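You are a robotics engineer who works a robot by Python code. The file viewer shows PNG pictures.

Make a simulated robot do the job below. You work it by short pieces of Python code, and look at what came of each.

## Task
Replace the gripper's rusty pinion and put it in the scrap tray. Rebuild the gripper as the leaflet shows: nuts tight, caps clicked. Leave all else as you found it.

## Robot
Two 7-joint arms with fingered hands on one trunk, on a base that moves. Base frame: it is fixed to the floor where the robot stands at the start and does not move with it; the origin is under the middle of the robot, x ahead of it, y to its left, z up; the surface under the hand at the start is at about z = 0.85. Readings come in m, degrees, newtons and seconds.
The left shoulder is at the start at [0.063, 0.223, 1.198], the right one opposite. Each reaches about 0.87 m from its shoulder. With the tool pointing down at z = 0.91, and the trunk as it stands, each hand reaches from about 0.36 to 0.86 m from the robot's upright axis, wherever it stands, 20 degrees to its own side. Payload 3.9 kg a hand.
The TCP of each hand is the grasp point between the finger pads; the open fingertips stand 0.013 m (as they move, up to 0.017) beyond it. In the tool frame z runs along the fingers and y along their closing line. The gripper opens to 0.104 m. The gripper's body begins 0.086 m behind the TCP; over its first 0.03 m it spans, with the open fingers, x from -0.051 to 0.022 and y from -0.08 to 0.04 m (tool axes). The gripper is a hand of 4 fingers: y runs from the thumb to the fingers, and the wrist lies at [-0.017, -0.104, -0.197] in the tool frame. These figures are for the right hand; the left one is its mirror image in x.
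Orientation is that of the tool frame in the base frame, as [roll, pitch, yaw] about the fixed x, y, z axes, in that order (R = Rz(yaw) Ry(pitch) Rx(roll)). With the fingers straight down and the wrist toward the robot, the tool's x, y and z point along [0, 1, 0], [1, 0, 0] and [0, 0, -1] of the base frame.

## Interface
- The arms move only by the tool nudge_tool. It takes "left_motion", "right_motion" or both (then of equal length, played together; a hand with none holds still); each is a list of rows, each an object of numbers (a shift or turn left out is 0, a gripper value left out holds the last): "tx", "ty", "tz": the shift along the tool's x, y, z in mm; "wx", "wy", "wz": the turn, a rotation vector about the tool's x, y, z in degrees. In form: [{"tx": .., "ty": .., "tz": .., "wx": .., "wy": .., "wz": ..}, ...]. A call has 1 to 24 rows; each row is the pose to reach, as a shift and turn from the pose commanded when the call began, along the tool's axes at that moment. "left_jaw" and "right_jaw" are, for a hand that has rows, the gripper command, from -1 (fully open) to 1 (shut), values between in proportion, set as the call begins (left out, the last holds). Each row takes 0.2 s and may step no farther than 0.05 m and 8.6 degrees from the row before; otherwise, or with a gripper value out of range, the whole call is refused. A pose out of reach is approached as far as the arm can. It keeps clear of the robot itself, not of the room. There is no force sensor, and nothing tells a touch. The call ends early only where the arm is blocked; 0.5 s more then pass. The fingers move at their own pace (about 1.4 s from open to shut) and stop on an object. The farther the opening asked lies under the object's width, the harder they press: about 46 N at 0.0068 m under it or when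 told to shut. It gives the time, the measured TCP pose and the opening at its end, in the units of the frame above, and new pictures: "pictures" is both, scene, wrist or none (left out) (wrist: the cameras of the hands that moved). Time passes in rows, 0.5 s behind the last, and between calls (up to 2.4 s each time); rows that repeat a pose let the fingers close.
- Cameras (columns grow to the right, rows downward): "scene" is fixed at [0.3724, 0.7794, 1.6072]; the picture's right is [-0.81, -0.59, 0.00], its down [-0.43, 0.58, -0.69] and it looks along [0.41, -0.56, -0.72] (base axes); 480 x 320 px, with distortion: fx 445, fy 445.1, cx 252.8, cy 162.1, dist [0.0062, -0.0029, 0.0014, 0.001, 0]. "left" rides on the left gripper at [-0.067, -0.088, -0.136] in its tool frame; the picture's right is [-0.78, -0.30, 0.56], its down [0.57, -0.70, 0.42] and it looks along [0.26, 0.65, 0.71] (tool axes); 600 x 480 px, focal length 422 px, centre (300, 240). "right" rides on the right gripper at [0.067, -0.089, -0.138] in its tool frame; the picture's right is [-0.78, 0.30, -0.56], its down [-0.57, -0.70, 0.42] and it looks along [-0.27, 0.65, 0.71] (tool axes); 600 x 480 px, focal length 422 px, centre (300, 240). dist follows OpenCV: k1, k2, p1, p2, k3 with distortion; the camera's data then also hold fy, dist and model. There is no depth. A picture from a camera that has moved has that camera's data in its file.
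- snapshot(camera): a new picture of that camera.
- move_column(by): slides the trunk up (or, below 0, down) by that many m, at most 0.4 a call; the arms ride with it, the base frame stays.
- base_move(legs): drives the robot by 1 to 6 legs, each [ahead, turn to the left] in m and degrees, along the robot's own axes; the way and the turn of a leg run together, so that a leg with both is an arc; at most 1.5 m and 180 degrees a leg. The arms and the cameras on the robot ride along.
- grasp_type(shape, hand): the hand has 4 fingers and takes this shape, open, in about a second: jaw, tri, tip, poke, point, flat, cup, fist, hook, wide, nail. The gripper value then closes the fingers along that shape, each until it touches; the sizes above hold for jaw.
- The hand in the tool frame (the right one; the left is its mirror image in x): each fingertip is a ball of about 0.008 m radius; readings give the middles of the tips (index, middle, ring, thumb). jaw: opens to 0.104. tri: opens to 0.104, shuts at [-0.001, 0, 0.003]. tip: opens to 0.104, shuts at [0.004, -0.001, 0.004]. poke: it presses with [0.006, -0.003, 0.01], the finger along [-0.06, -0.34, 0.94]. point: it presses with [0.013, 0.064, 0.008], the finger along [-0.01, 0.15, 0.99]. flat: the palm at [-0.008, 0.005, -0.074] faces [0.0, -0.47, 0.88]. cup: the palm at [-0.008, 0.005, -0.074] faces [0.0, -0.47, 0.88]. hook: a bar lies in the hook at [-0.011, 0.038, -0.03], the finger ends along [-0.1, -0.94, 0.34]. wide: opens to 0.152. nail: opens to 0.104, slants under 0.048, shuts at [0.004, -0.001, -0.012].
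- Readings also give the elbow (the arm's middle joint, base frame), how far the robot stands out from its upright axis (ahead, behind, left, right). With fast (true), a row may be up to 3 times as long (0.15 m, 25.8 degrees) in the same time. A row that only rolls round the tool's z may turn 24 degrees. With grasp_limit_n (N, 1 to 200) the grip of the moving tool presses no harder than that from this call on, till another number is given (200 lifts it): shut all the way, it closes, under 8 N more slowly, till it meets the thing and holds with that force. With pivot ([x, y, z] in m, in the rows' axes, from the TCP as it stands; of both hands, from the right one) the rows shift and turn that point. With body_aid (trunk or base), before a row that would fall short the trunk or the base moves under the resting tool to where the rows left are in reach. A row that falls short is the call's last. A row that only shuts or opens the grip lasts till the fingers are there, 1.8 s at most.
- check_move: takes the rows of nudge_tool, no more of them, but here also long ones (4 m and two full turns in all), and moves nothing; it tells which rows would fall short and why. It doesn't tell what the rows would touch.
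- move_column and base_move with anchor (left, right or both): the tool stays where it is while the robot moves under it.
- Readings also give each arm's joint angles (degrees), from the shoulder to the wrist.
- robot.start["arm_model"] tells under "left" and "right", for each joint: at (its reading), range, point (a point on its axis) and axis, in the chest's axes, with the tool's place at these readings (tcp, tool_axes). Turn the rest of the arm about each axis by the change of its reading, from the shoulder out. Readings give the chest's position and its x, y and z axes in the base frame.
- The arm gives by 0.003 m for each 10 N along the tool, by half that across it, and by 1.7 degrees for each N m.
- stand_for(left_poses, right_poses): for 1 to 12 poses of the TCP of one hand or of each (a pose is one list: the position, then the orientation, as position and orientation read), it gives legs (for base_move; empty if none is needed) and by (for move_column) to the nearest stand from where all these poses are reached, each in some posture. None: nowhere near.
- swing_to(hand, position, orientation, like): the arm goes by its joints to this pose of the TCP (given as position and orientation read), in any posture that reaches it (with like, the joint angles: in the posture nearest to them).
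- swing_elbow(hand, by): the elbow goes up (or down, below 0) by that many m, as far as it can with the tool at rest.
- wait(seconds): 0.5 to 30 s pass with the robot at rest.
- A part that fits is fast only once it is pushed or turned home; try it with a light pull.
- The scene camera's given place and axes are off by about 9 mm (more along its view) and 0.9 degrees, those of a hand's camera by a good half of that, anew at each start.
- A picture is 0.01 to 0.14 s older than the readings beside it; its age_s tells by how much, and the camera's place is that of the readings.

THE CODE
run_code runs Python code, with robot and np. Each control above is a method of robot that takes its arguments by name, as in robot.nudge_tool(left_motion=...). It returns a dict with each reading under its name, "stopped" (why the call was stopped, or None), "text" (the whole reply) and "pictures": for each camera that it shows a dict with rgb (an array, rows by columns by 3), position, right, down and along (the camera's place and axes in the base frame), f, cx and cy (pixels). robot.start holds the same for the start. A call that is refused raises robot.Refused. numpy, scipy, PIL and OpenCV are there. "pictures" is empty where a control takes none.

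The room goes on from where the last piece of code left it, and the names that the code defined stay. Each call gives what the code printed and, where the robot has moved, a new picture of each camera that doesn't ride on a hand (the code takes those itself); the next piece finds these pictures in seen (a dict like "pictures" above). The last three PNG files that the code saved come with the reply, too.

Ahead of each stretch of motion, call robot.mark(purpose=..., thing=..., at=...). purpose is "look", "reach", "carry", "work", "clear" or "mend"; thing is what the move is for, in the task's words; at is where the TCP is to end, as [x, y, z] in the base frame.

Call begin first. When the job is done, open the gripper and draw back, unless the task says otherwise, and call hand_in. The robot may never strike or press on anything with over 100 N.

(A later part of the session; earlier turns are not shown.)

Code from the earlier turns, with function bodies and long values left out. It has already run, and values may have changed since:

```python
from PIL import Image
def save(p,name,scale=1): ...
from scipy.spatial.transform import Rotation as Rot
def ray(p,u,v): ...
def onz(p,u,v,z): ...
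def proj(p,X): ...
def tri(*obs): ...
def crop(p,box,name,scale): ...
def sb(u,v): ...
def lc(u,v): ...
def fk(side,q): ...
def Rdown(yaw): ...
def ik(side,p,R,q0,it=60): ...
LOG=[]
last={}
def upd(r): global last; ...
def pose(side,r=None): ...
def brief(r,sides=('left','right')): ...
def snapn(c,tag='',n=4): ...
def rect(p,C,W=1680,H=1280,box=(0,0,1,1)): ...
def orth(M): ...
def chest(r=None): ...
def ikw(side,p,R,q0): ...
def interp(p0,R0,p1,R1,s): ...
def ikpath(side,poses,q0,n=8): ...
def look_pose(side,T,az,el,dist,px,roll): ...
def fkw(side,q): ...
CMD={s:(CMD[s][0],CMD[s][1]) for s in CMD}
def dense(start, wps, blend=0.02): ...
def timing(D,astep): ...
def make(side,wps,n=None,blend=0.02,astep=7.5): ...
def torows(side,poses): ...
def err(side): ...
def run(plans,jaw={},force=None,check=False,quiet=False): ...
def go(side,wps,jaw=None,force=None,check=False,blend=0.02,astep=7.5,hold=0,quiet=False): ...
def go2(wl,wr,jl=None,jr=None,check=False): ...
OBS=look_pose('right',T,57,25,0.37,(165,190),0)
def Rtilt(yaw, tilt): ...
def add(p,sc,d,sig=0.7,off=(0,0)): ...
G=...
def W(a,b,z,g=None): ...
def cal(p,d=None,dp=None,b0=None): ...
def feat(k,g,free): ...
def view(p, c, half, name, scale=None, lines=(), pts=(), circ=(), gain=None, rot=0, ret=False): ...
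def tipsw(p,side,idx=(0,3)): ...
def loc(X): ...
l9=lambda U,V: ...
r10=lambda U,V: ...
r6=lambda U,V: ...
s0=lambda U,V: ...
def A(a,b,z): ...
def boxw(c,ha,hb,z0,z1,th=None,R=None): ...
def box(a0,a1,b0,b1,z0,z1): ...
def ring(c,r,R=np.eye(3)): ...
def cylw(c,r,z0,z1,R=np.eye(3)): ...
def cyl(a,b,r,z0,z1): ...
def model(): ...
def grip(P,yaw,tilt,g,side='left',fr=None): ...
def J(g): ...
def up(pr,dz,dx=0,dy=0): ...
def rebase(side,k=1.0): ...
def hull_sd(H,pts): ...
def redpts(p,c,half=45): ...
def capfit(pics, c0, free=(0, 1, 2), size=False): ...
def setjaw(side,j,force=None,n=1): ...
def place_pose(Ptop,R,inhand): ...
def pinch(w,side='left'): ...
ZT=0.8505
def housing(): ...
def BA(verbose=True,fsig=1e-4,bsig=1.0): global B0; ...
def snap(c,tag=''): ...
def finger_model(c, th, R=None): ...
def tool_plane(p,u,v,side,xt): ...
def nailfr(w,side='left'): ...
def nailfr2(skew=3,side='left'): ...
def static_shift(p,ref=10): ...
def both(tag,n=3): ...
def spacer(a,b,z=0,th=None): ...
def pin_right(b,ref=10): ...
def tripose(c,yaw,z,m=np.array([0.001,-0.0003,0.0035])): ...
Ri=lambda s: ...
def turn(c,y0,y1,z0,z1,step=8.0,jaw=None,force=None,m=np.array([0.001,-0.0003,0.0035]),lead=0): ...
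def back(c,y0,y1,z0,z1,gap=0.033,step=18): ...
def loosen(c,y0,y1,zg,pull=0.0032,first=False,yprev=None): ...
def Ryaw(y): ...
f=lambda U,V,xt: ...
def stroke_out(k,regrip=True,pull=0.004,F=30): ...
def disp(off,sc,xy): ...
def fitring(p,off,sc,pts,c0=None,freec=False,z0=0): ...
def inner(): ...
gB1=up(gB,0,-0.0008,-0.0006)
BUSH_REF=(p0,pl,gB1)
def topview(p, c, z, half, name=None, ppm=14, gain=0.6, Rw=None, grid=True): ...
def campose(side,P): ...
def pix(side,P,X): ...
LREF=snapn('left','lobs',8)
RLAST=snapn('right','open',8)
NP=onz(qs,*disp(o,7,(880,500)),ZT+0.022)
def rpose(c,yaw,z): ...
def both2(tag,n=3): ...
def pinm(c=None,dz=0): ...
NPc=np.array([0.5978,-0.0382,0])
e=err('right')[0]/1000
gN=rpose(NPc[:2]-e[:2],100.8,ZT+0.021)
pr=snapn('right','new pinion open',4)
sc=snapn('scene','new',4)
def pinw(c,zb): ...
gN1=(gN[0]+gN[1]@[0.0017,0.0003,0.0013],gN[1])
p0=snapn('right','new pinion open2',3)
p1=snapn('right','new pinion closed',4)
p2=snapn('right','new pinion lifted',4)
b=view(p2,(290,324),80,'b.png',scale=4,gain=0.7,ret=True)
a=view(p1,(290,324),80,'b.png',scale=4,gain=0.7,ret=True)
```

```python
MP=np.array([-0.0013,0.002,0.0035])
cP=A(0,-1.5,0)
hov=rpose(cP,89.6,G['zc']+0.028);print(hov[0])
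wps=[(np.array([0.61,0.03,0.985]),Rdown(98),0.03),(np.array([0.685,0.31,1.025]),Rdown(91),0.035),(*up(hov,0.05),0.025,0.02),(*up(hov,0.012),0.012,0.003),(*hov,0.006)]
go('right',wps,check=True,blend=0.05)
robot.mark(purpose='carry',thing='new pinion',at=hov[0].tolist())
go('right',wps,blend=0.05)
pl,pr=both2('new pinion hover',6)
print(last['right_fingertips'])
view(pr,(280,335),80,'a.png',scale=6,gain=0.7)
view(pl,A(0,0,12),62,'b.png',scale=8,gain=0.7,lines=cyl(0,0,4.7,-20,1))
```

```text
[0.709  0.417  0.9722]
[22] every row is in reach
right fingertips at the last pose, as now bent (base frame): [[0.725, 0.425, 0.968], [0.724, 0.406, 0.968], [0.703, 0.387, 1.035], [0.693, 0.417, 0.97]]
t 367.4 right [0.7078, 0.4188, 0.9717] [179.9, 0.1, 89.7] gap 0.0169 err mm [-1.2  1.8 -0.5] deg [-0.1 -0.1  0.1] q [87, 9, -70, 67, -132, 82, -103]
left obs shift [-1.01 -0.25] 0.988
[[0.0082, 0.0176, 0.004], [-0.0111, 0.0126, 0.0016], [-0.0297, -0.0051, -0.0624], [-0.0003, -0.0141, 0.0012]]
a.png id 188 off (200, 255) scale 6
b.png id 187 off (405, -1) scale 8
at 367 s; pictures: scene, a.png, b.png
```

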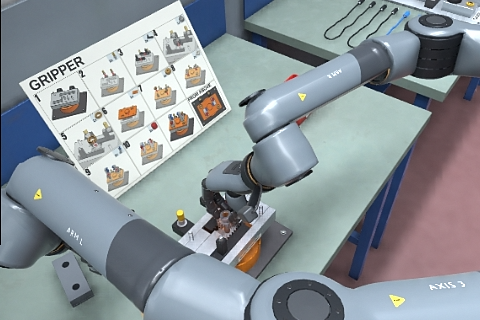

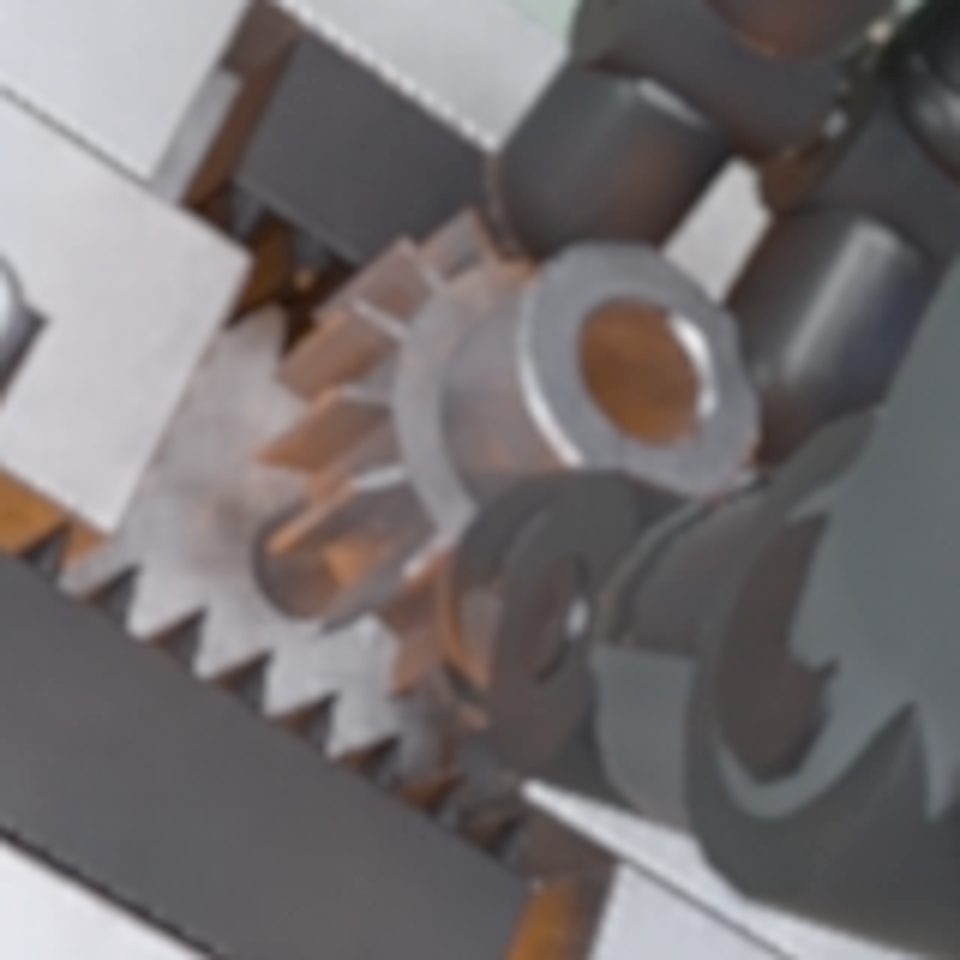

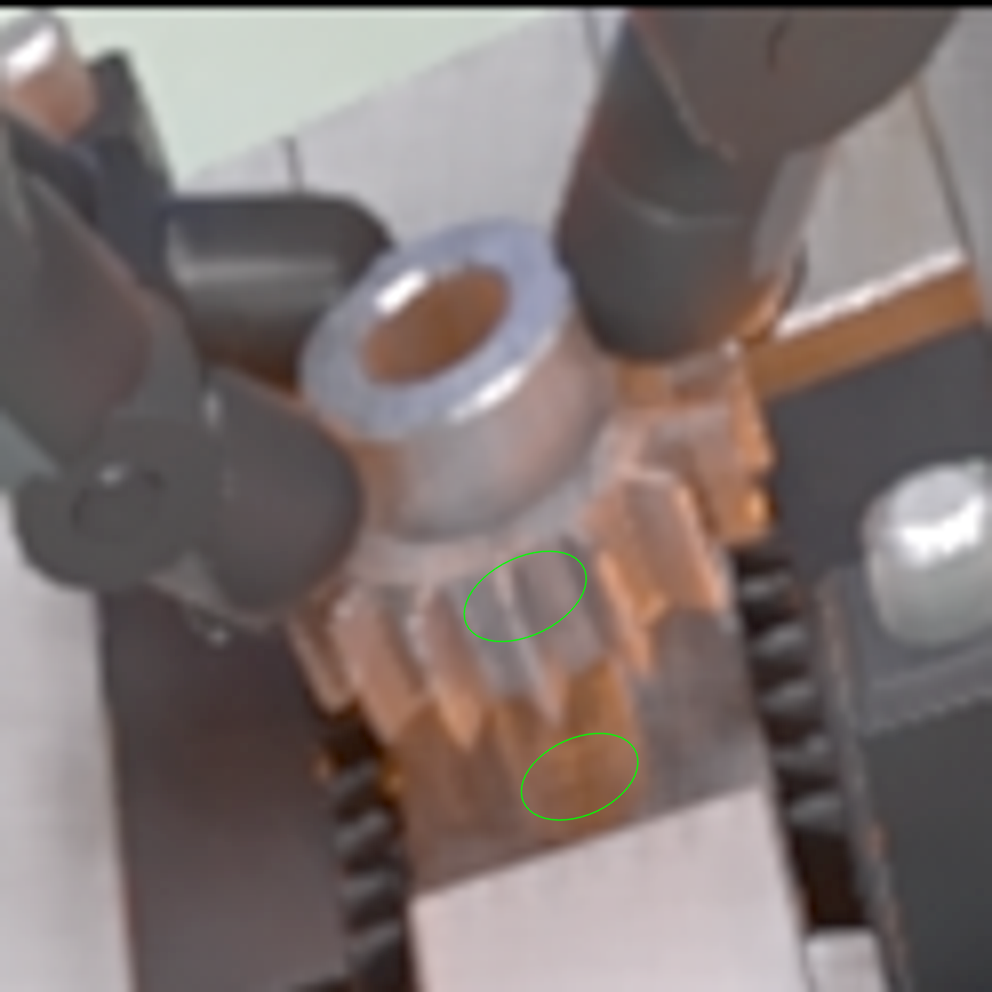

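```python
from scipy.optimize import least_squares
FE={'b++':(13,19.3,-7.7),'b-+':(-13,19.3,-7.7),'b+-':(13,-19.3,-7.7),'b--':(-13,-19.3,-7.7),'rRi':(18.3,24.8,-7.7),'rRo':(34.5,25,-7.7),'rLi':(-18.3,-24,-7.7),'rLo':(-34.5,-24,-7.7),'sh':(0,0,1)}
OB={176:((165,245),5,{'b++':(200,385),'b-+':(88,595),'b--':(393,775),'rRi':(188,325),'rRo':(245,220),'rLi':(398,843),'sh':(328,560)}),
175:((387,-7),6,{'b++':(413,712),'b-+':(680,625),'b+-':(380,472),'b--':(620,375),'rRi':(370,765),'rRo':(218,815),'rLi':(682,335),'rLo':(848,275),'sh':(506,483)}),
187:((405,-1),8,{'b++':(408,900),'b-+':(760,785),'rLo':(985,322)}),
188:((200,255),6,{'b++':(250,258),'b-+':(110,530),'b--':(525,785),'rRi':(238,182),'rRo':(305,35),'rLi':(533,885)}),
161:((304,298),8,{'b-+':(297,793),'b++':(180,443),'b+-':(643,198),'b--':(805,540),'rLi':(890,617),'sh':(413,458)}),
164:((401,6),7,{'b++':(392,740),'b-+':(708,637),'rRo':(165,872),'rRi':(340,805),'sh':(493,470),'rLo':(888,232),'rLi':(700,300)})}
fk=list(FE);ids=list(OB);Q={i:cal(LOG[i]) for i in ids}
def shifted(q,d): q=dict(q);q['position']=q['position']+np.array(d)/1000;return q
def res(x):
    F=dict(zip(fk,x[:3*len(fk)].reshape(-1,3)));D=dict(zip(ids,x[3*len(fk):].reshape(-1,3)));r=[]
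    for i,(o,s,ob) in OB.items():
        q=shifted(Q[i],D[i])
        for k,xy in ob.items(): r+=list((proj(q,A(*F[k]))-disp(o,s,xy))/0.6)
        r+=list(D[i]/1.5)
    r+=list(F['sh'][:2]*100)
    for k in fk[:-1]: r.append((F[k][2]+7.7)/0.3)
    return r
s=least_squares(res,np.r_[np.ravel([FE[k] for k in fk]),np.zeros(3*len(ids))])
FE=dict(zip(fk,s.x[:3*len(fk)].reshape(-1,3)));DD=dict(zip(ids,s.x[3*len(fk):].reshape(-1,3)))
print({k:v.round(1).tolist() for k,v in FE.items()},{k:v.round(1).tolist() for k,v in DD.items()},np.sqrt(np.mean(s.fun**2)))
def circ_res(q,uv,c,Rr,r,z):
    t=np.linspace(0,2*np.pi,361);P=proj(q,c+(np.c_[r*np.cos(t),r*np.sin(t),0*t+z]/1000)@Rr.T).T
    out=[]
    for u in uv:
        d=P[:-1]-u;k=np.argmin((d**2).sum(1));tv=P[k+1]-P[k];tv/=np.linalg.norm(tv);out.append(d[k,0]*tv[1]-d[k,1]*tv[0])
    return out
def tip_res(q,uv,c,Rr,r,z):
    t=np.arange(16)*np.pi/8;P=proj(q,c+(np.c_[r*np.cos(t),r*np.sin(t),0*t+z]/1000)@Rr.T).T;out=[]
    for u in uv:
        d=P-u;k=np.argmin((d**2).sum(1));out+=list(d[k])
    return out
def fitpin(obs,x0):
    def res(x):
        c=A(*x[:3]);Rr=Rot.from_euler('z',G['th'],degrees=True).as_matrix()@Rot.from_rotvec([x[3],x[4],0],degrees=True).as_matrix()@Rot.from_euler('z',x[5],degrees=True).as_matrix();r=[]
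        for q,o,s,ob in obs:
            for k,pts in ob.items():
                uv=[np.array(disp(o,s,p)) for p in pts]
                if k=='hub': r+=circ_res(q,uv,c,Rr,10.1,24.2)
                if k=='bore': r+=circ_res(q,uv,c,Rr,5.5,24.2)
                if k=='root': r+=circ_res(q,uv,c,Rr,13.7,12)
                if k=='base': r+=circ_res(q,uv,c,Rr,10.1,12)
                if k=='tt': r+=tip_res(q,uv,c,Rr,17.6,12)
                if k=='tb': r+=tip_res(q,uv,c,Rr,18,x[6])
        res.last=(c,Rr)
        return r+[x[6]*2]
    s=least_squares(res,list(x0)+[0],diff_step=None,x_scale=1.0,loss='soft_l1');res(s.x);return s.x.round(2),np.sqrt(np.mean(s.fun**2)),res.last
oR={'hub':[(520,350),(530,290),(565,250),(610,240),(670,262),(725,320),(755,400),(750,460),(715,495),(580,470),(535,415)],'bore':[(582,350),(600,305),(635,295),(685,318),(715,375),(705,425),(665,445),(615,425)],'root':[(395,390),(405,335),(440,285),(405,465),(440,530)],'base':[(442,400),(455,345),(500,298),(450,465),(475,505)],'tt':[(355,303),(345,398),(355,483),(408,575)],'tb':[(278,382),(257,458),(268,553),(320,630),(395,693)]}
oL={'hub':[(300,385),(325,325),(390,262),(460,225),(530,222),(570,265),(570,310),(535,365),(470,415),(390,440),(325,425)],'bore':[(360,355),(390,305),(445,268),(495,265),(510,295),(480,345),(425,378),(380,382)],'base':[(400,535),(450,540),(520,515),(580,465),(612,410)],'root':[(350,575),(410,587),(490,570),(560,535),(615,480)],'tb':[(335,712),(392,745),(470,750),(556,725),(645,678),(720,612),(765,535),(772,460)]}
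obs=[(shifted(Q[188],DD[188]),(200,255),6,oR),(shifted(Q[187],DD[187]),(405,-1),8,oL)]
for ph in (-8,0,8):
    x,e,(cc,RR)=fitpin(obs,[0,0,6,0,0,ph]);print(x,e)
x,e,(cc,RR)=fitpin(obs,[0,0,6,0,0,0])
def pinlines(c,Rr):
    L=[ring(c+Rr@[0,0,0.0242],10.1,Rr),ring(c+Rr@[0,0,0.0242],5.5,Rr),ring(c+Rr@[0,0,0.012],13.7,Rr)]
    for t in np.arange(16)*np.pi/8: L.append([c+Rr@np.array([13.7*np.cos(t),13.7*np.sin(t),12])/1000,c+Rr@np.array([17.8*np.cos(t),17.8*np.sin(t),12])/1000,c+Rr@np.array([18*np.cos(t),18*np.sin(t),0])/1000])
    return L
def sh_lines(L,d): return [np.array(l)-np.array(d)/1000 for l in L]
view(pr,(280,335),80,'a.png',scale=6,gain=0.7,lines=sh_lines(pinlines(cc,RR)+cyl(0,0,4.7,-21,1),DD[188]))
view(pl,A(0,0,12),62,'b.png',scale=8,gain=0.7,lines=sh_lines(pinlines(cc,RR)+cyl(0,0,4.7,-21,1),DD[187]))
```

```text
{'b++': [13.6, 19.4, -7.5], 'b-+': [-13.2, 19.7, -7.6], 'b+-': [13.4, -19.8, -7.7], 'b--': [-13.1, -20.3, -7.6], 'rRi': [19.1, 23.8, -7.9], 'rRo': [35.5, 24.2, -8.1], 'rLi': [-19.7, -23.5, -7.6], 'rLo': [-36.2, -22.3, -7.7], 'sh': [-0.0, -0.0, 1.9]} {176: [1.2, 1.3, 0.5], 175: [0.4, -1.2, -0.1], 187: [0.2, -0.4, 0.3], 188: [0.4, 2.2, 1.6], 161: [-0.1, -0.9, -0.1], 164: [1.0, -0.5, -0.3]} 0.6399744225828831
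[-0.47 -1.01  5.84 -3.45  3.03 -0.14 -1.7 ] 0.7444152373891627
[-0.47 -1.01  5.84 -3.45  3.05 -0.15 -1.7 ] 0.7443835320378973
[-0.47 -1.01  5.84 -3.45  3.05 -0.15 -1.7 ] 0.7443837876132802
a.png id 188 off (200, 255) scale 6
b.png id 187 off (405, -1) scale 8
at 367 s; pictures: a.png, b.png
```

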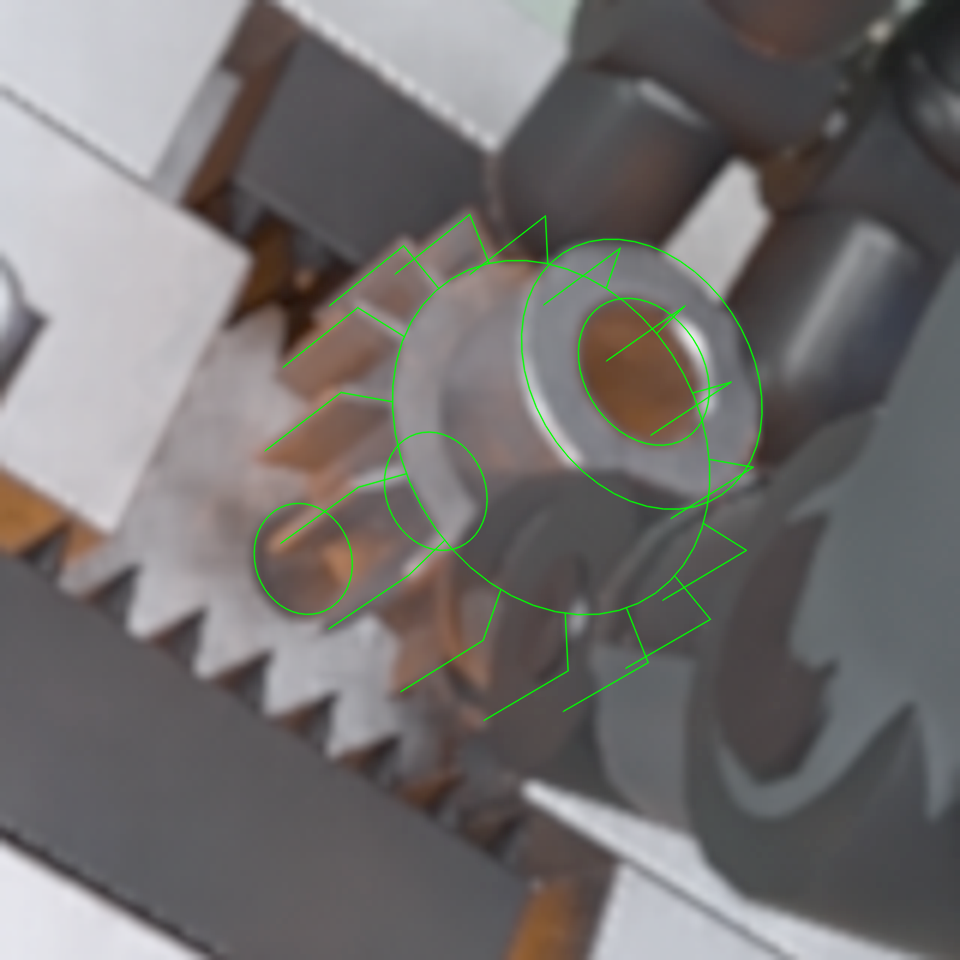

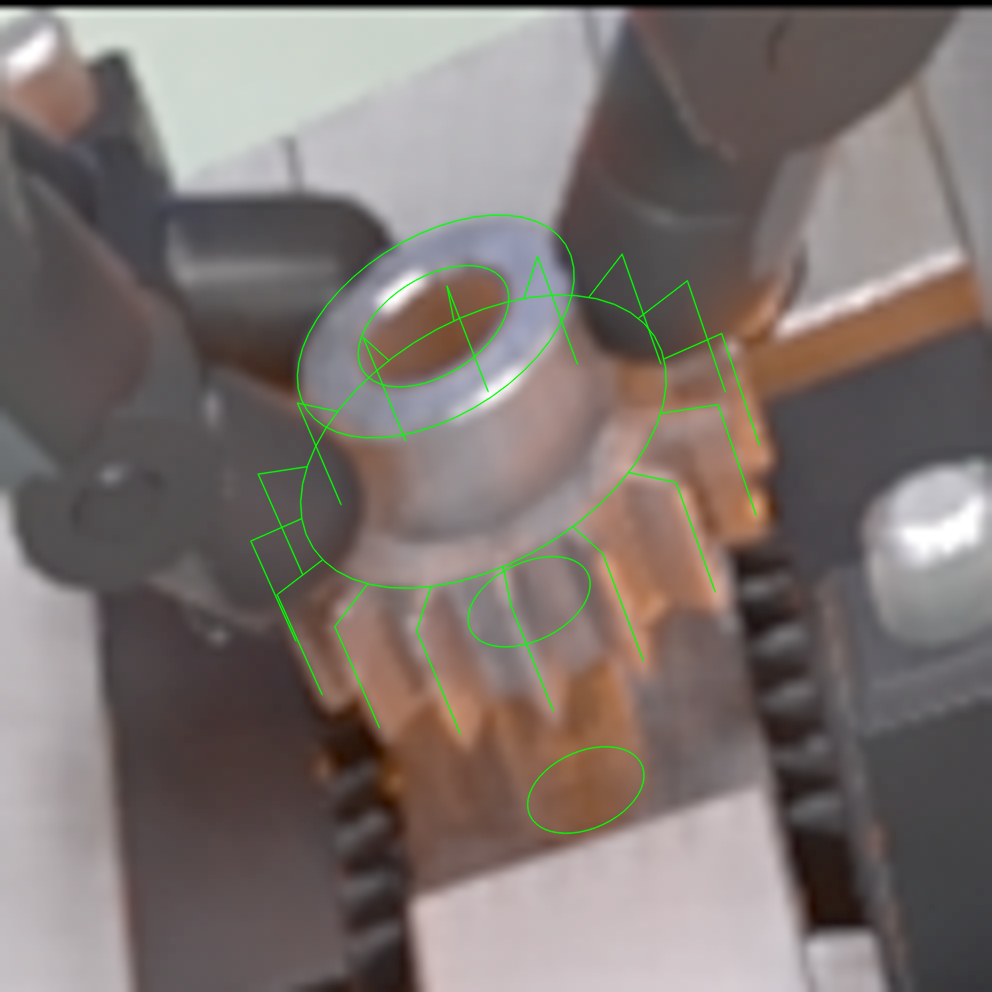

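```python
Rg=Rot.from_euler('z',G['th'],degrees=True).as_matrix()
def retarget(side,c_now,R_now,c_new,R_new,P=None):
    P=CMD[side] if P is None else P
    D=R_new@R_now.T
    return (c_new+D@(P[0]-c_now),D@P[1])
cb=cc+RR@[0,0,-0.0017]
Rn=Rg@Rot.from_euler('z',-2,degrees=True).as_matrix()
al=retarget('right',cb,RR,A(0,0,4.0),Rn)
print(al[0]-CMD['right'][0])
robot.mark(purpose='carry',thing='new pinion',at=up(al,-0.024)[0].tolist())
go('right',[(*al,0.003)],astep=3)
go('right',[(*up(al,-0.009),0.002)])
pl,pr=both2('new pinion on shaft',6)
print(last['right_fingertips'])
view(pr,(280,335),80,'a.png',scale=6,gain=0.7)
view(pl,A(0,0,5),62,'b.png',scale=8,gain=0.7,lines=pinlines(A(0,0,4-9+1.7),Rn))
```

```text
[-0.0009 -0.0004 -0.0003]
t 368.1 right [0.7073, 0.4171, 0.9717] [177.1, -3.2, 88.1] gap 0.0169 err mm [-0.7  0.6 -0.2] deg [-0.2  0.2  0.3] q [86, 11, -70, 71, -135, 81, -97]
t 369.3 right [0.7079, 0.417, 0.9641] [176.9, -3.3, 87.9] gap 0.0169 err mm [-0.1  0.5  1.2] deg [-0.1 -0.   0.1] q [84, 10, -70, 72, -137, 81, -97]
left obs shift [-1.31 -0.31] 0.988
[[0.0082, 0.0176, 0.004], [-0.0111, 0.0126, 0.0016], [-0.0297, -0.0051, -0.0624], [-0.0003, -0.0141, 0.0012]]
a.png id 190 off (200, 255) scale 6
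b.png id 189 off (407, 7) scale 8
at 369 s; pictures: scene, a.png, b.png
```

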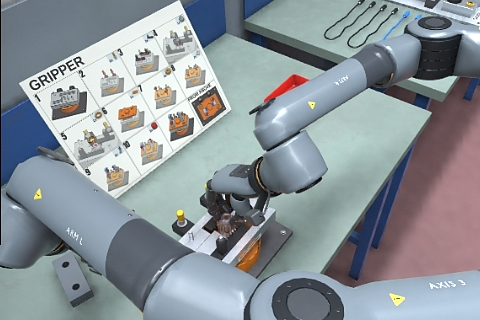

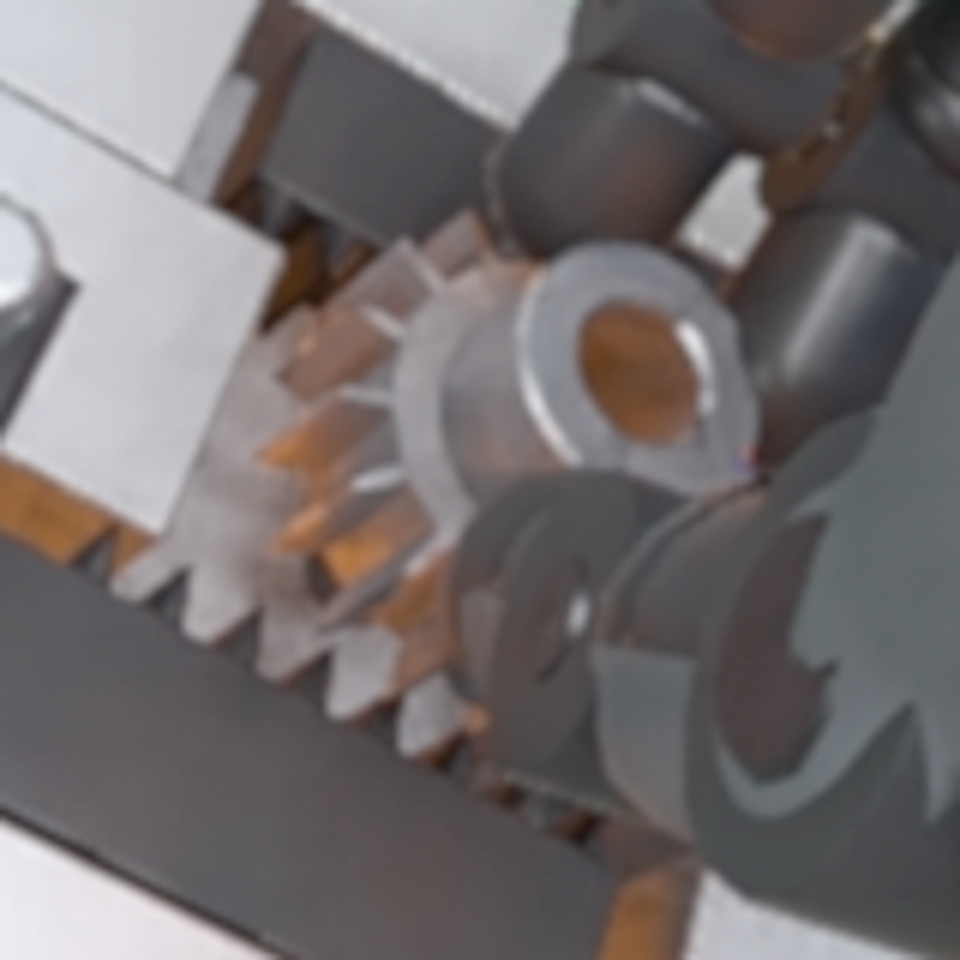

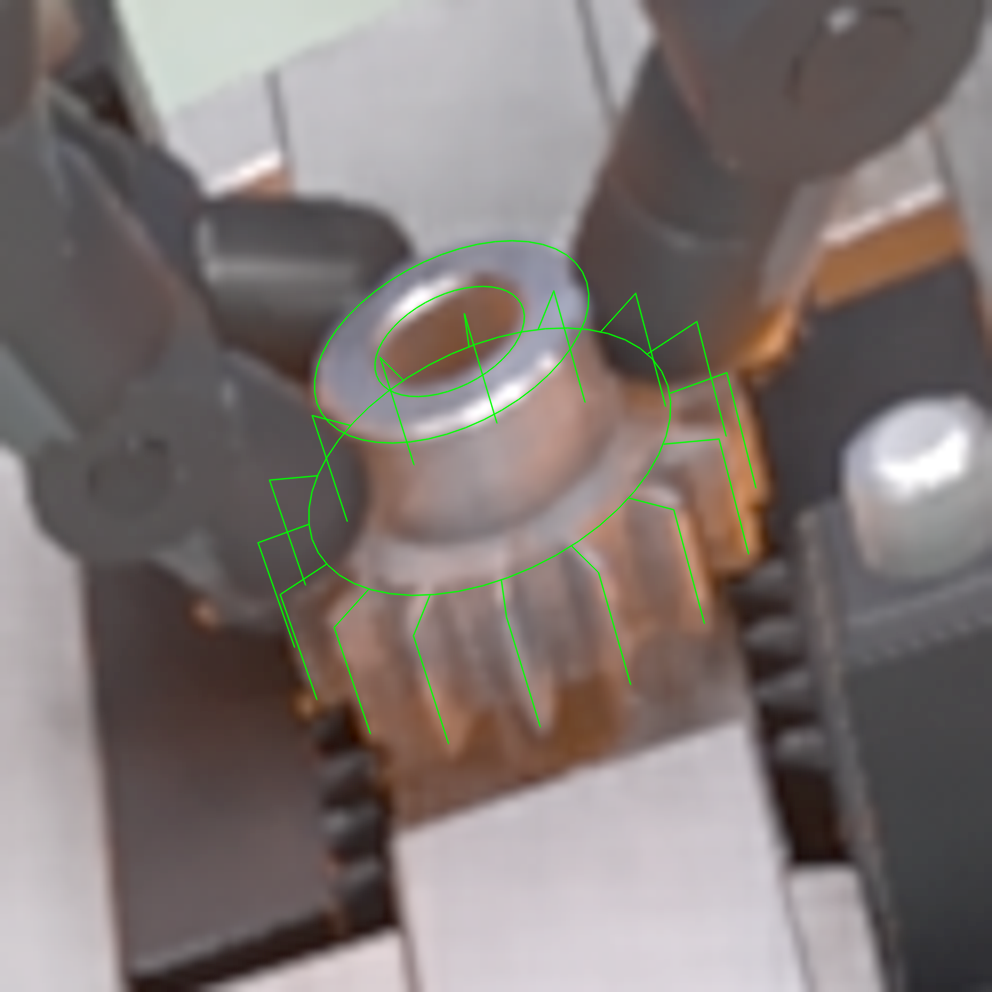

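```python
go('right',[(*up(al,-0.0175),0.002)])
pl,pr=both2('new pinion meshing',6)
print(last['right_fingertips'])
view(pr,(280,335),80,'a.png',scale=6,gain=0.7)
view(pl,A(0,0,0),62,'b.png',scale=8,gain=0.7,lines=pinlines(A(0,0,4-17.5+1.7),Rn)[:3])
```

```text
t 370.8 right [0.7079, 0.4167, 0.9548] [176.8, -3.5, 88.0] gap 0.017 err mm [-0.1  0.2  0.4] deg [ 0.1 -0.1  0.1] q [84, 10, -70, 71, -138, 80, -97]
left obs shift [-1.17  0.11] 0.993
[[0.0082, 0.0176, 0.004], [-0.0111, 0.0126, 0.0016], [-0.0297, -0.0051, -0.0624], [-0.0003, -0.0141, 0.0012]]
a.png id 192 off (200, 255) scale 6
b.png id 191 off (409, 13) scale 8
at 371 s; pictures: scene, a.png, b.png
```

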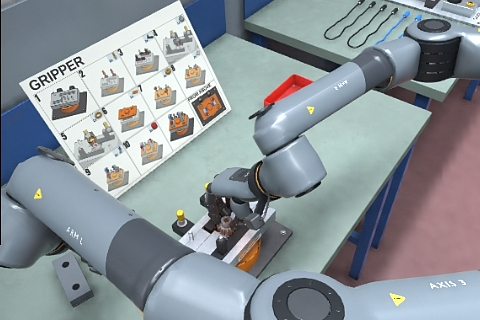

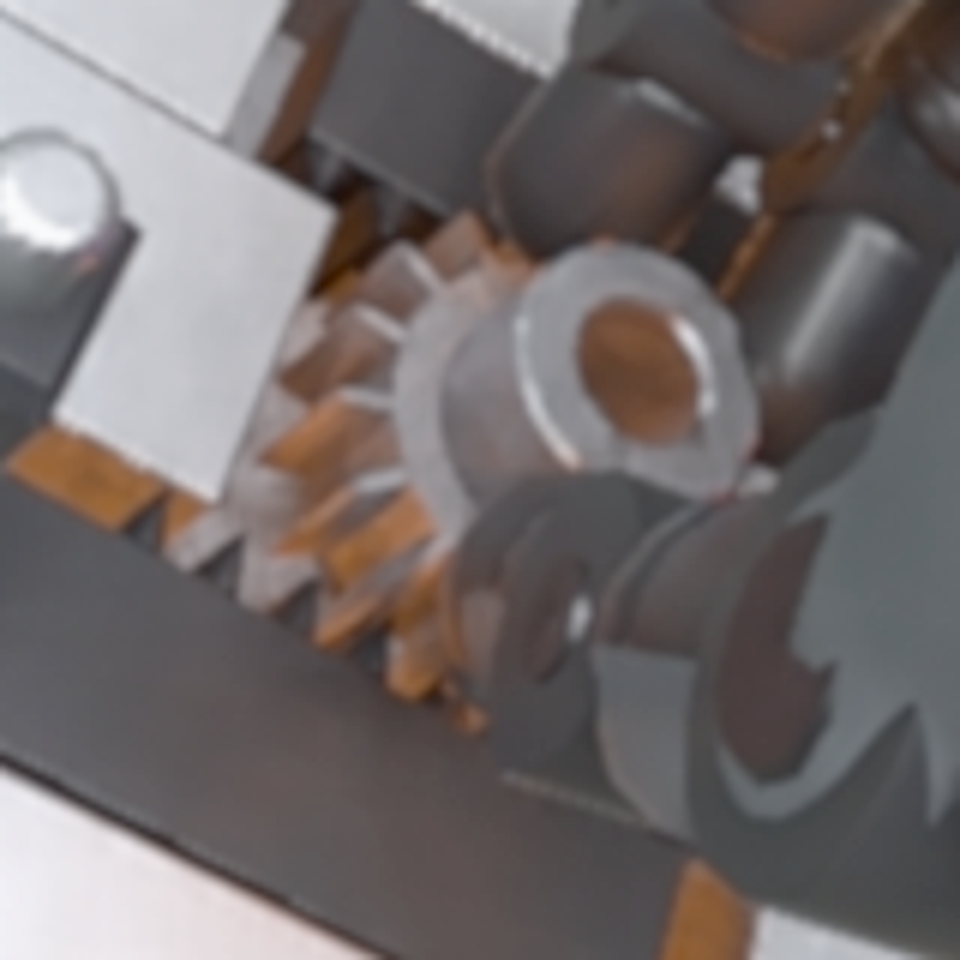

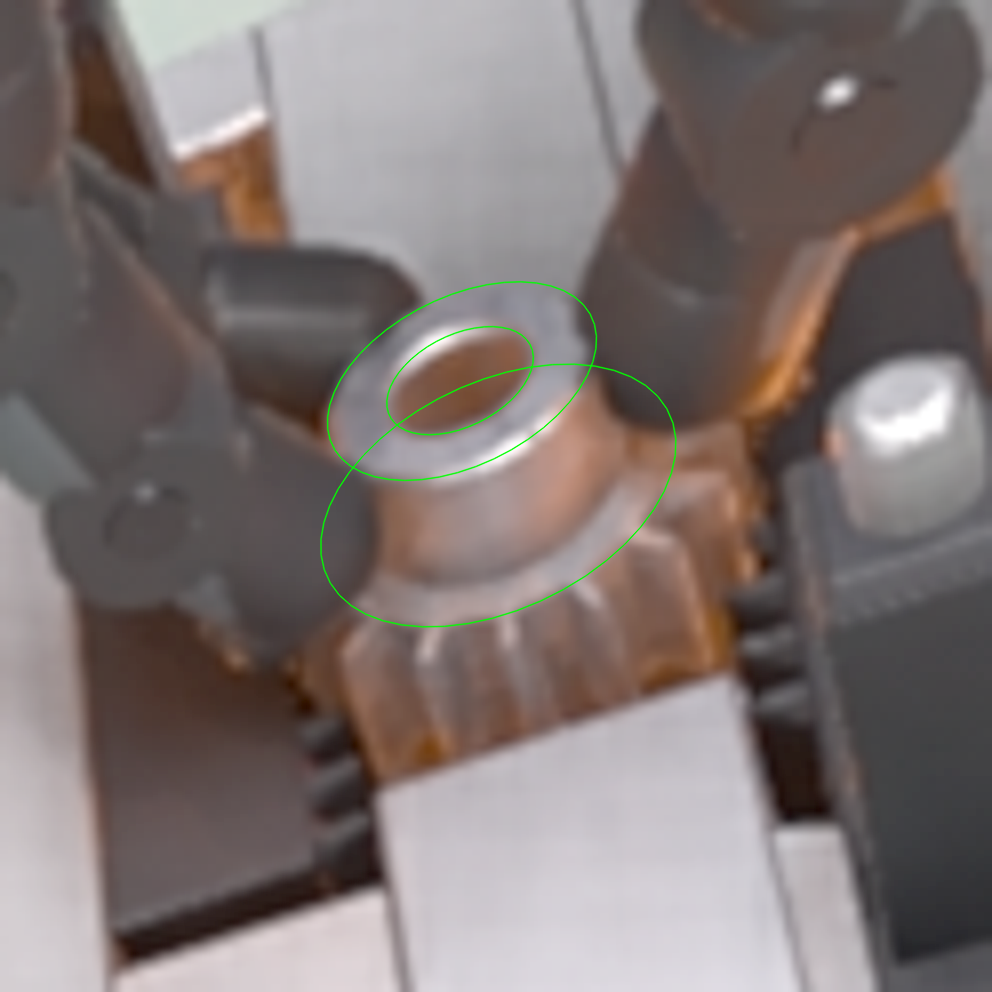

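```python
go('right',[(*up(al,-0.0252),0.002)])
pl0,pr0=both2('new pinion down',3)
robot.mark(purpose='clear',thing='new pinion',at=up(al,0.05)[0].tolist())
go('right',[(*up(al,-0.0245),0.002)],jaw=J(0.030),hold=1)
pl,pr=both2('new pinion released',6)
print(last['right_fingertips'])
view(pr,(280,335),80,'a.png',scale=6,gain=0.7)
a=view(pl0,A(0,0,0),50,'b.png',scale=6,gain=0.7,lines=pinm(),ret=True);b=view(pl,A(0,0,0),50,'b.png',scale=6,gain=0.7,lines=pinm(),ret=True)
Image.fromarray(np.hstack([a,b])).save('b.png')
```

```text
t 372.0 right [0.7074, 0.4167, 0.9462] [176.8, -3.5, 88.0] gap 0.017 err mm [-0.6  0.2 -0.5] deg [ 0.1 -0.1  0.1] q [83, 10, -71, 71, -138, 80, -96]
left obs shift [-1.22  0.27] 0.992
t 373.5 right [0.7086, 0.4167, 0.9491] [177.0, -3.7, 87.9] gap 0.0321 err mm [0.6 0.2 1.7] deg [0.3 0.1 0.1] q [83, 10, -71, 71, -138, 80, -96]
left obs shift [-1.44  0.27] 0.99
[[0.0096, 0.0234, 0.0047], [-0.0116, 0.0227, 0.0043], [-0.0303, -0.0068, -0.0542], [-0.0001, -0.026, 0.0033]]
a.png id 196 off (200, 255) scale 6
b.png id 193 off (421, 25) scale 6
b.png id 195 off (421, 25) scale 6
at 373 s; pictures: scene, a.png, b.png
```

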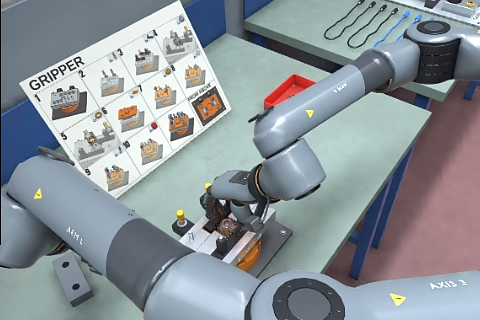

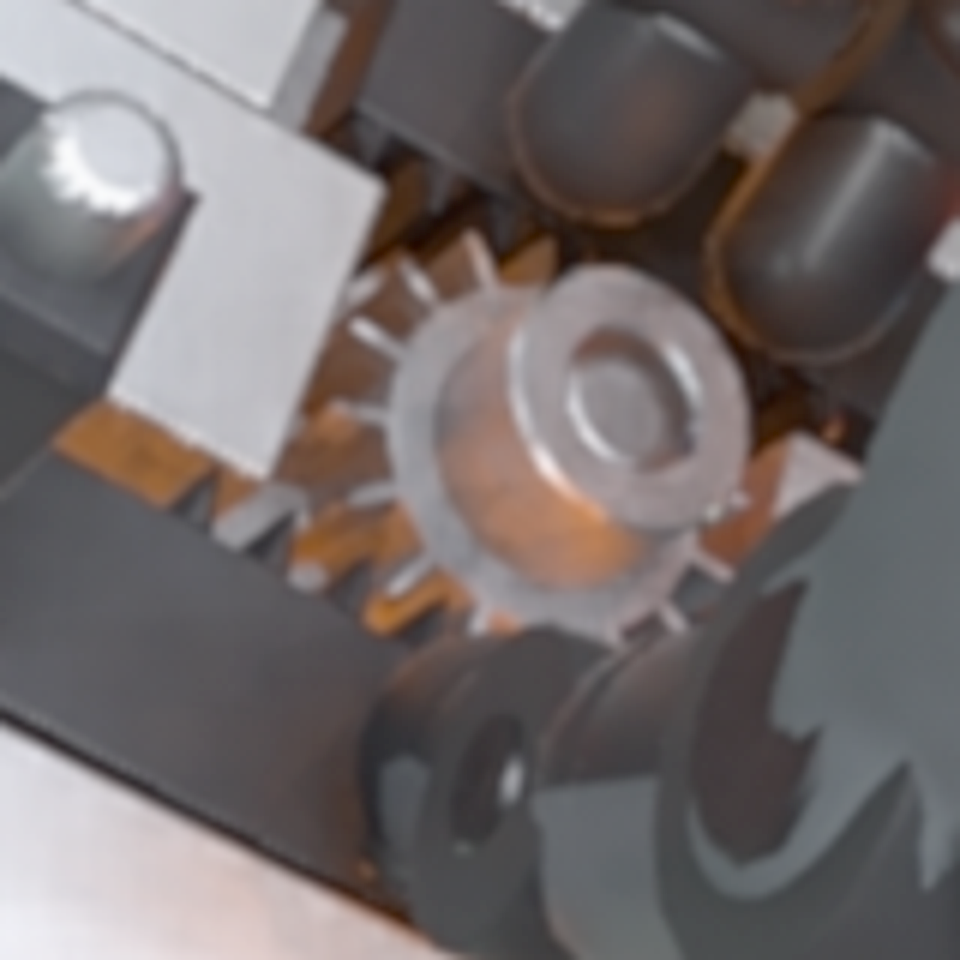

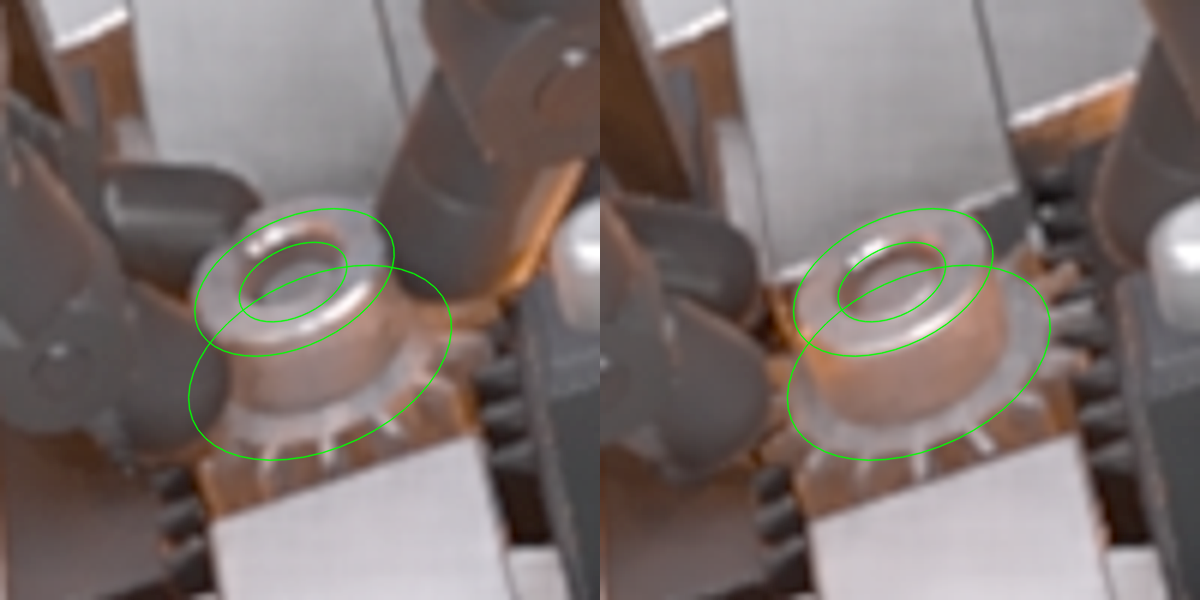

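```python
print(OBS)
robot.mark(purpose='clear',thing='new pinion',at=OBS[0].tolist())
c0=CMD['right']
go('right',[(*up(c0,0.055),0.015,0.012),(np.array([0.695,0.36,1.035]),interp(*c0,*OBS,0.15)[1],0.03),(*OBS,0.035)],blend=0.03)
pl,_=both2('new pinion in',8)
pr=snapn('right','obs again',6);print(pr['position']-LOG[10]['position']);pin_right(pr);print(pr['cx'],pr['cy'])
a=view(pl,A(0,0,0),62,'b.png',scale=5,gain=0.7,ret=True);b=view(LREF,A(0,0,0),62,'b.png',scale=5,gain=0.7,ret=True)
Image.fromarray(np.hstack([a,b])).save('a.png')
a=view(pr,A(0,0,0),62,'b.png',scale=5,gain=0.7,ret=True,lines=pinm());b=view(RLAST,A(0,0,0),62,'b.png',scale=5,gain=0.7,ret=True,lines=pinm())
Image.fromarray(np.hstack([a,b])).save('b.png')
a=view(pl,(295,325),62,'c.png',scale=5,gain=0.7,ret=True);b=view(BUSH_REF[0],(295,325),62,'b.png',scale=5,gain=0.7,ret=True)
Image.fromarray(np.hstack([a,b])).save('c.png');print(last['left_fingertips'])
```

```text
(array([0.6466, 0.2154, 1.043 ]), array([[-0.8138,  0.5053,  0.2871],
       [ 0.5808,  0.7245,  0.3712],
       [-0.0205,  0.4688, -0.8831]]))
t 376.8 right [0.6462, 0.2142, 1.0431] [152.3, 1.4, 144.4] gap 0.0315 err mm [-0.4 -1.2  0.1] deg [-0.3 -0.  -0.1] q [77, 80, -78, 123, -108, 15, -158]
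left obs shift [-1.14  0.46] 0.991
[-0.0008  0.     -0.001 ]
observer shift [0.5241 0.1324] 0.9851148411928458
300.5241228342056 240.1323552876711
b.png id 197 off (409, 13) scale 5
b.png id 164 off (409, 14) scale 5
b.png id 199 off (110, 156) scale 5
b.png id 165 off (110, 156) scale 5
c.png id 197 off (233, 263) scale 5
b.png id 158 off (233, 263) scale 5
[[-0.0092, 0.0191, -0.0112], [0.0108, -0.0019, -0.0567], [0.03, -0.0054, -0.0637], [-0.0009, -0.0223, -0.0131]]
at 377 s; pictures: scene, a.png, b.png, c.png
```

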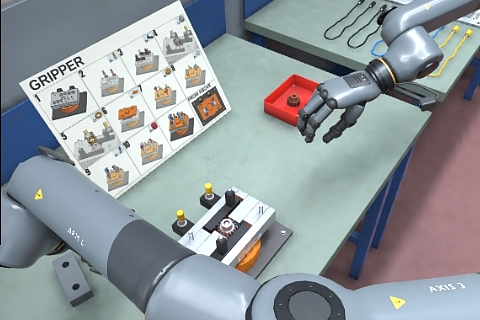

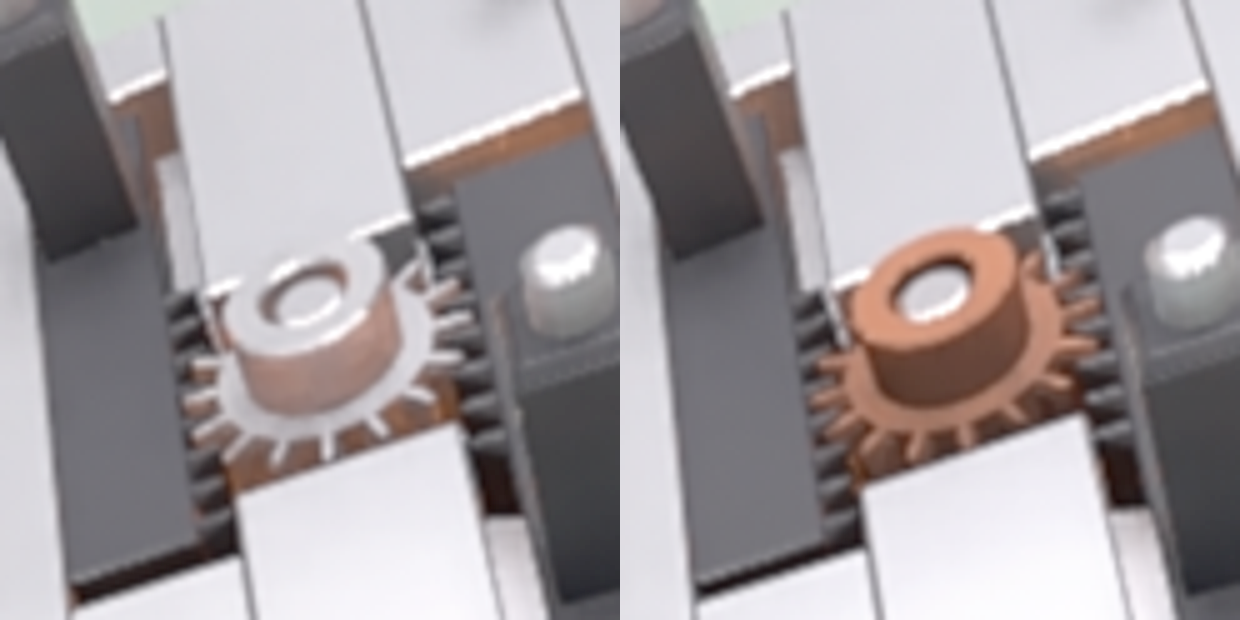

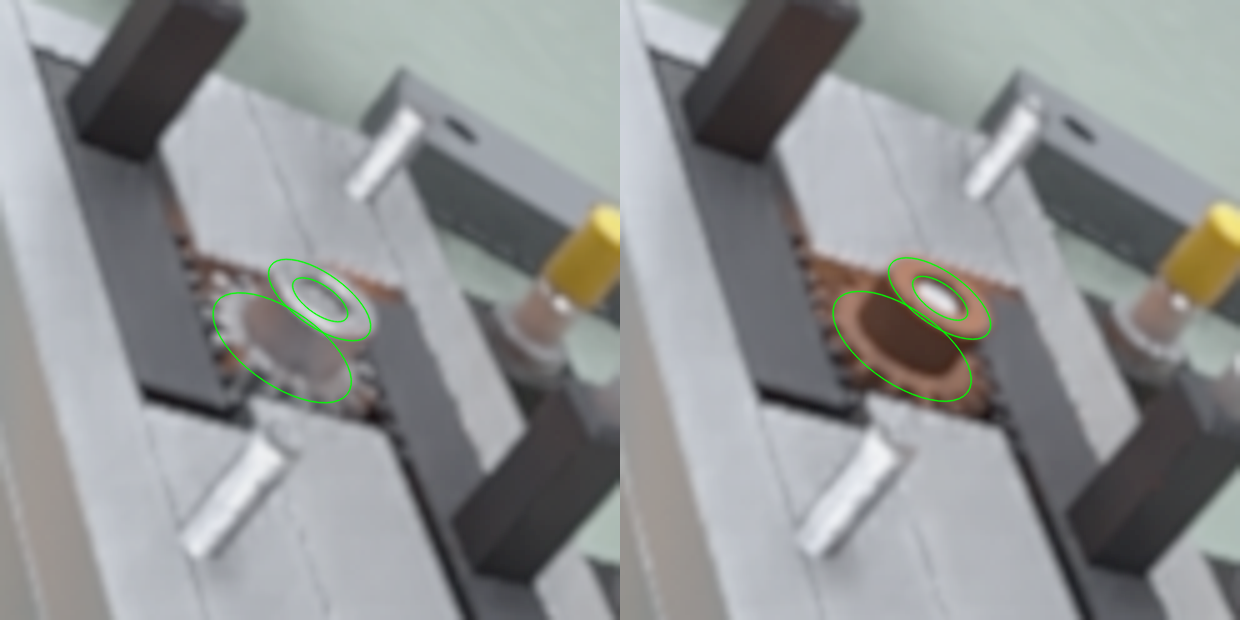

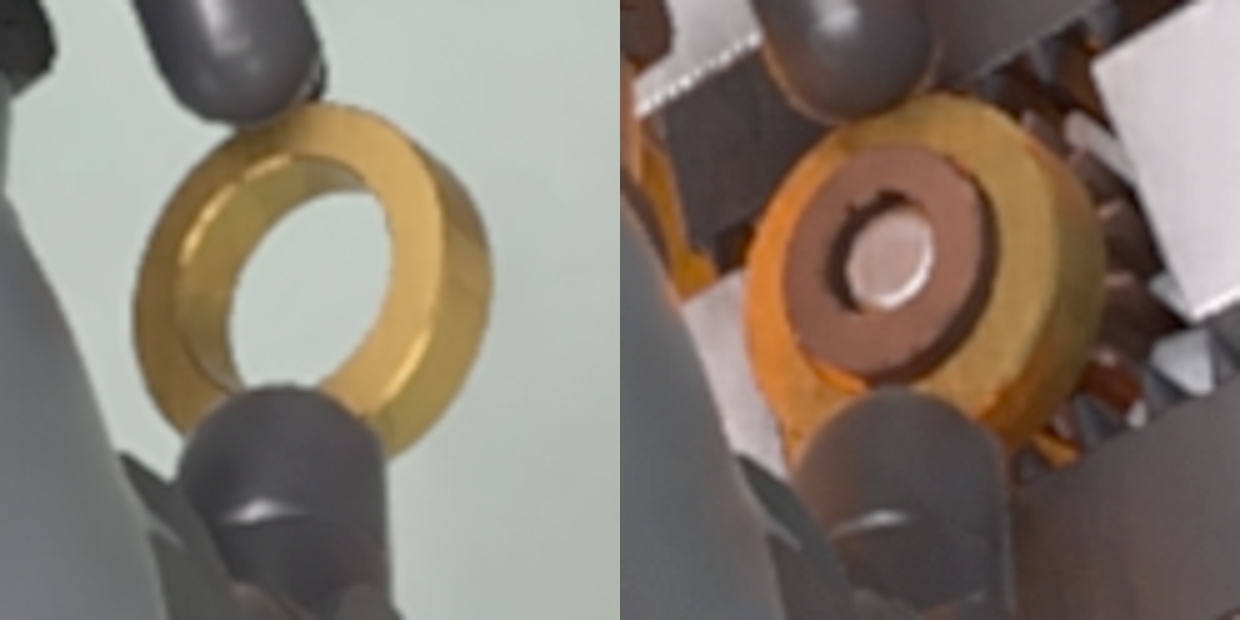

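```python
robot.mark(purpose='carry',thing='bush',at=gB1[0].tolist())
hb=up(gB1,0.017,0.0003,0.0005)
go('left',[(np.array([0.735,0.48,1.018]),Rtilt(72,-3),0.025),(*up(hb,0.05),0.02,0.015),(*up(hb,0.01),0.012,0.003),(*hb,0.005)],blend=0.03)
pl,pr=both('bush hover',6)
print(last['left_fingertips'])
view(pl,(310,335),80,'a.png',scale=6,gain=0.7)
view(pr,A(0,0,8),50,'b.png',scale=10,gain=0.7)
```

```text
t 380.2 left [0.7118, 0.4224, 0.9507] [-179.9, 2.8, 92.7] gap 0.0245 err mm [1.  1.1 0.2] deg [ 0.2 -0.   0.3] q [91, 83, -110, 128, 42, -47, 91]
[[-0.0092, 0.0191, -0.0112], [0.0108, -0.0019, -0.0567], [0.03, -0.0054, -0.0637], [-0.0009, -0.0223, -0.0131]]
a.png id 200 off (230, 255) scale 6
b.png id 201 off (128, 162) scale 10
at 380 s; pictures: scene, a.png, b.png
```

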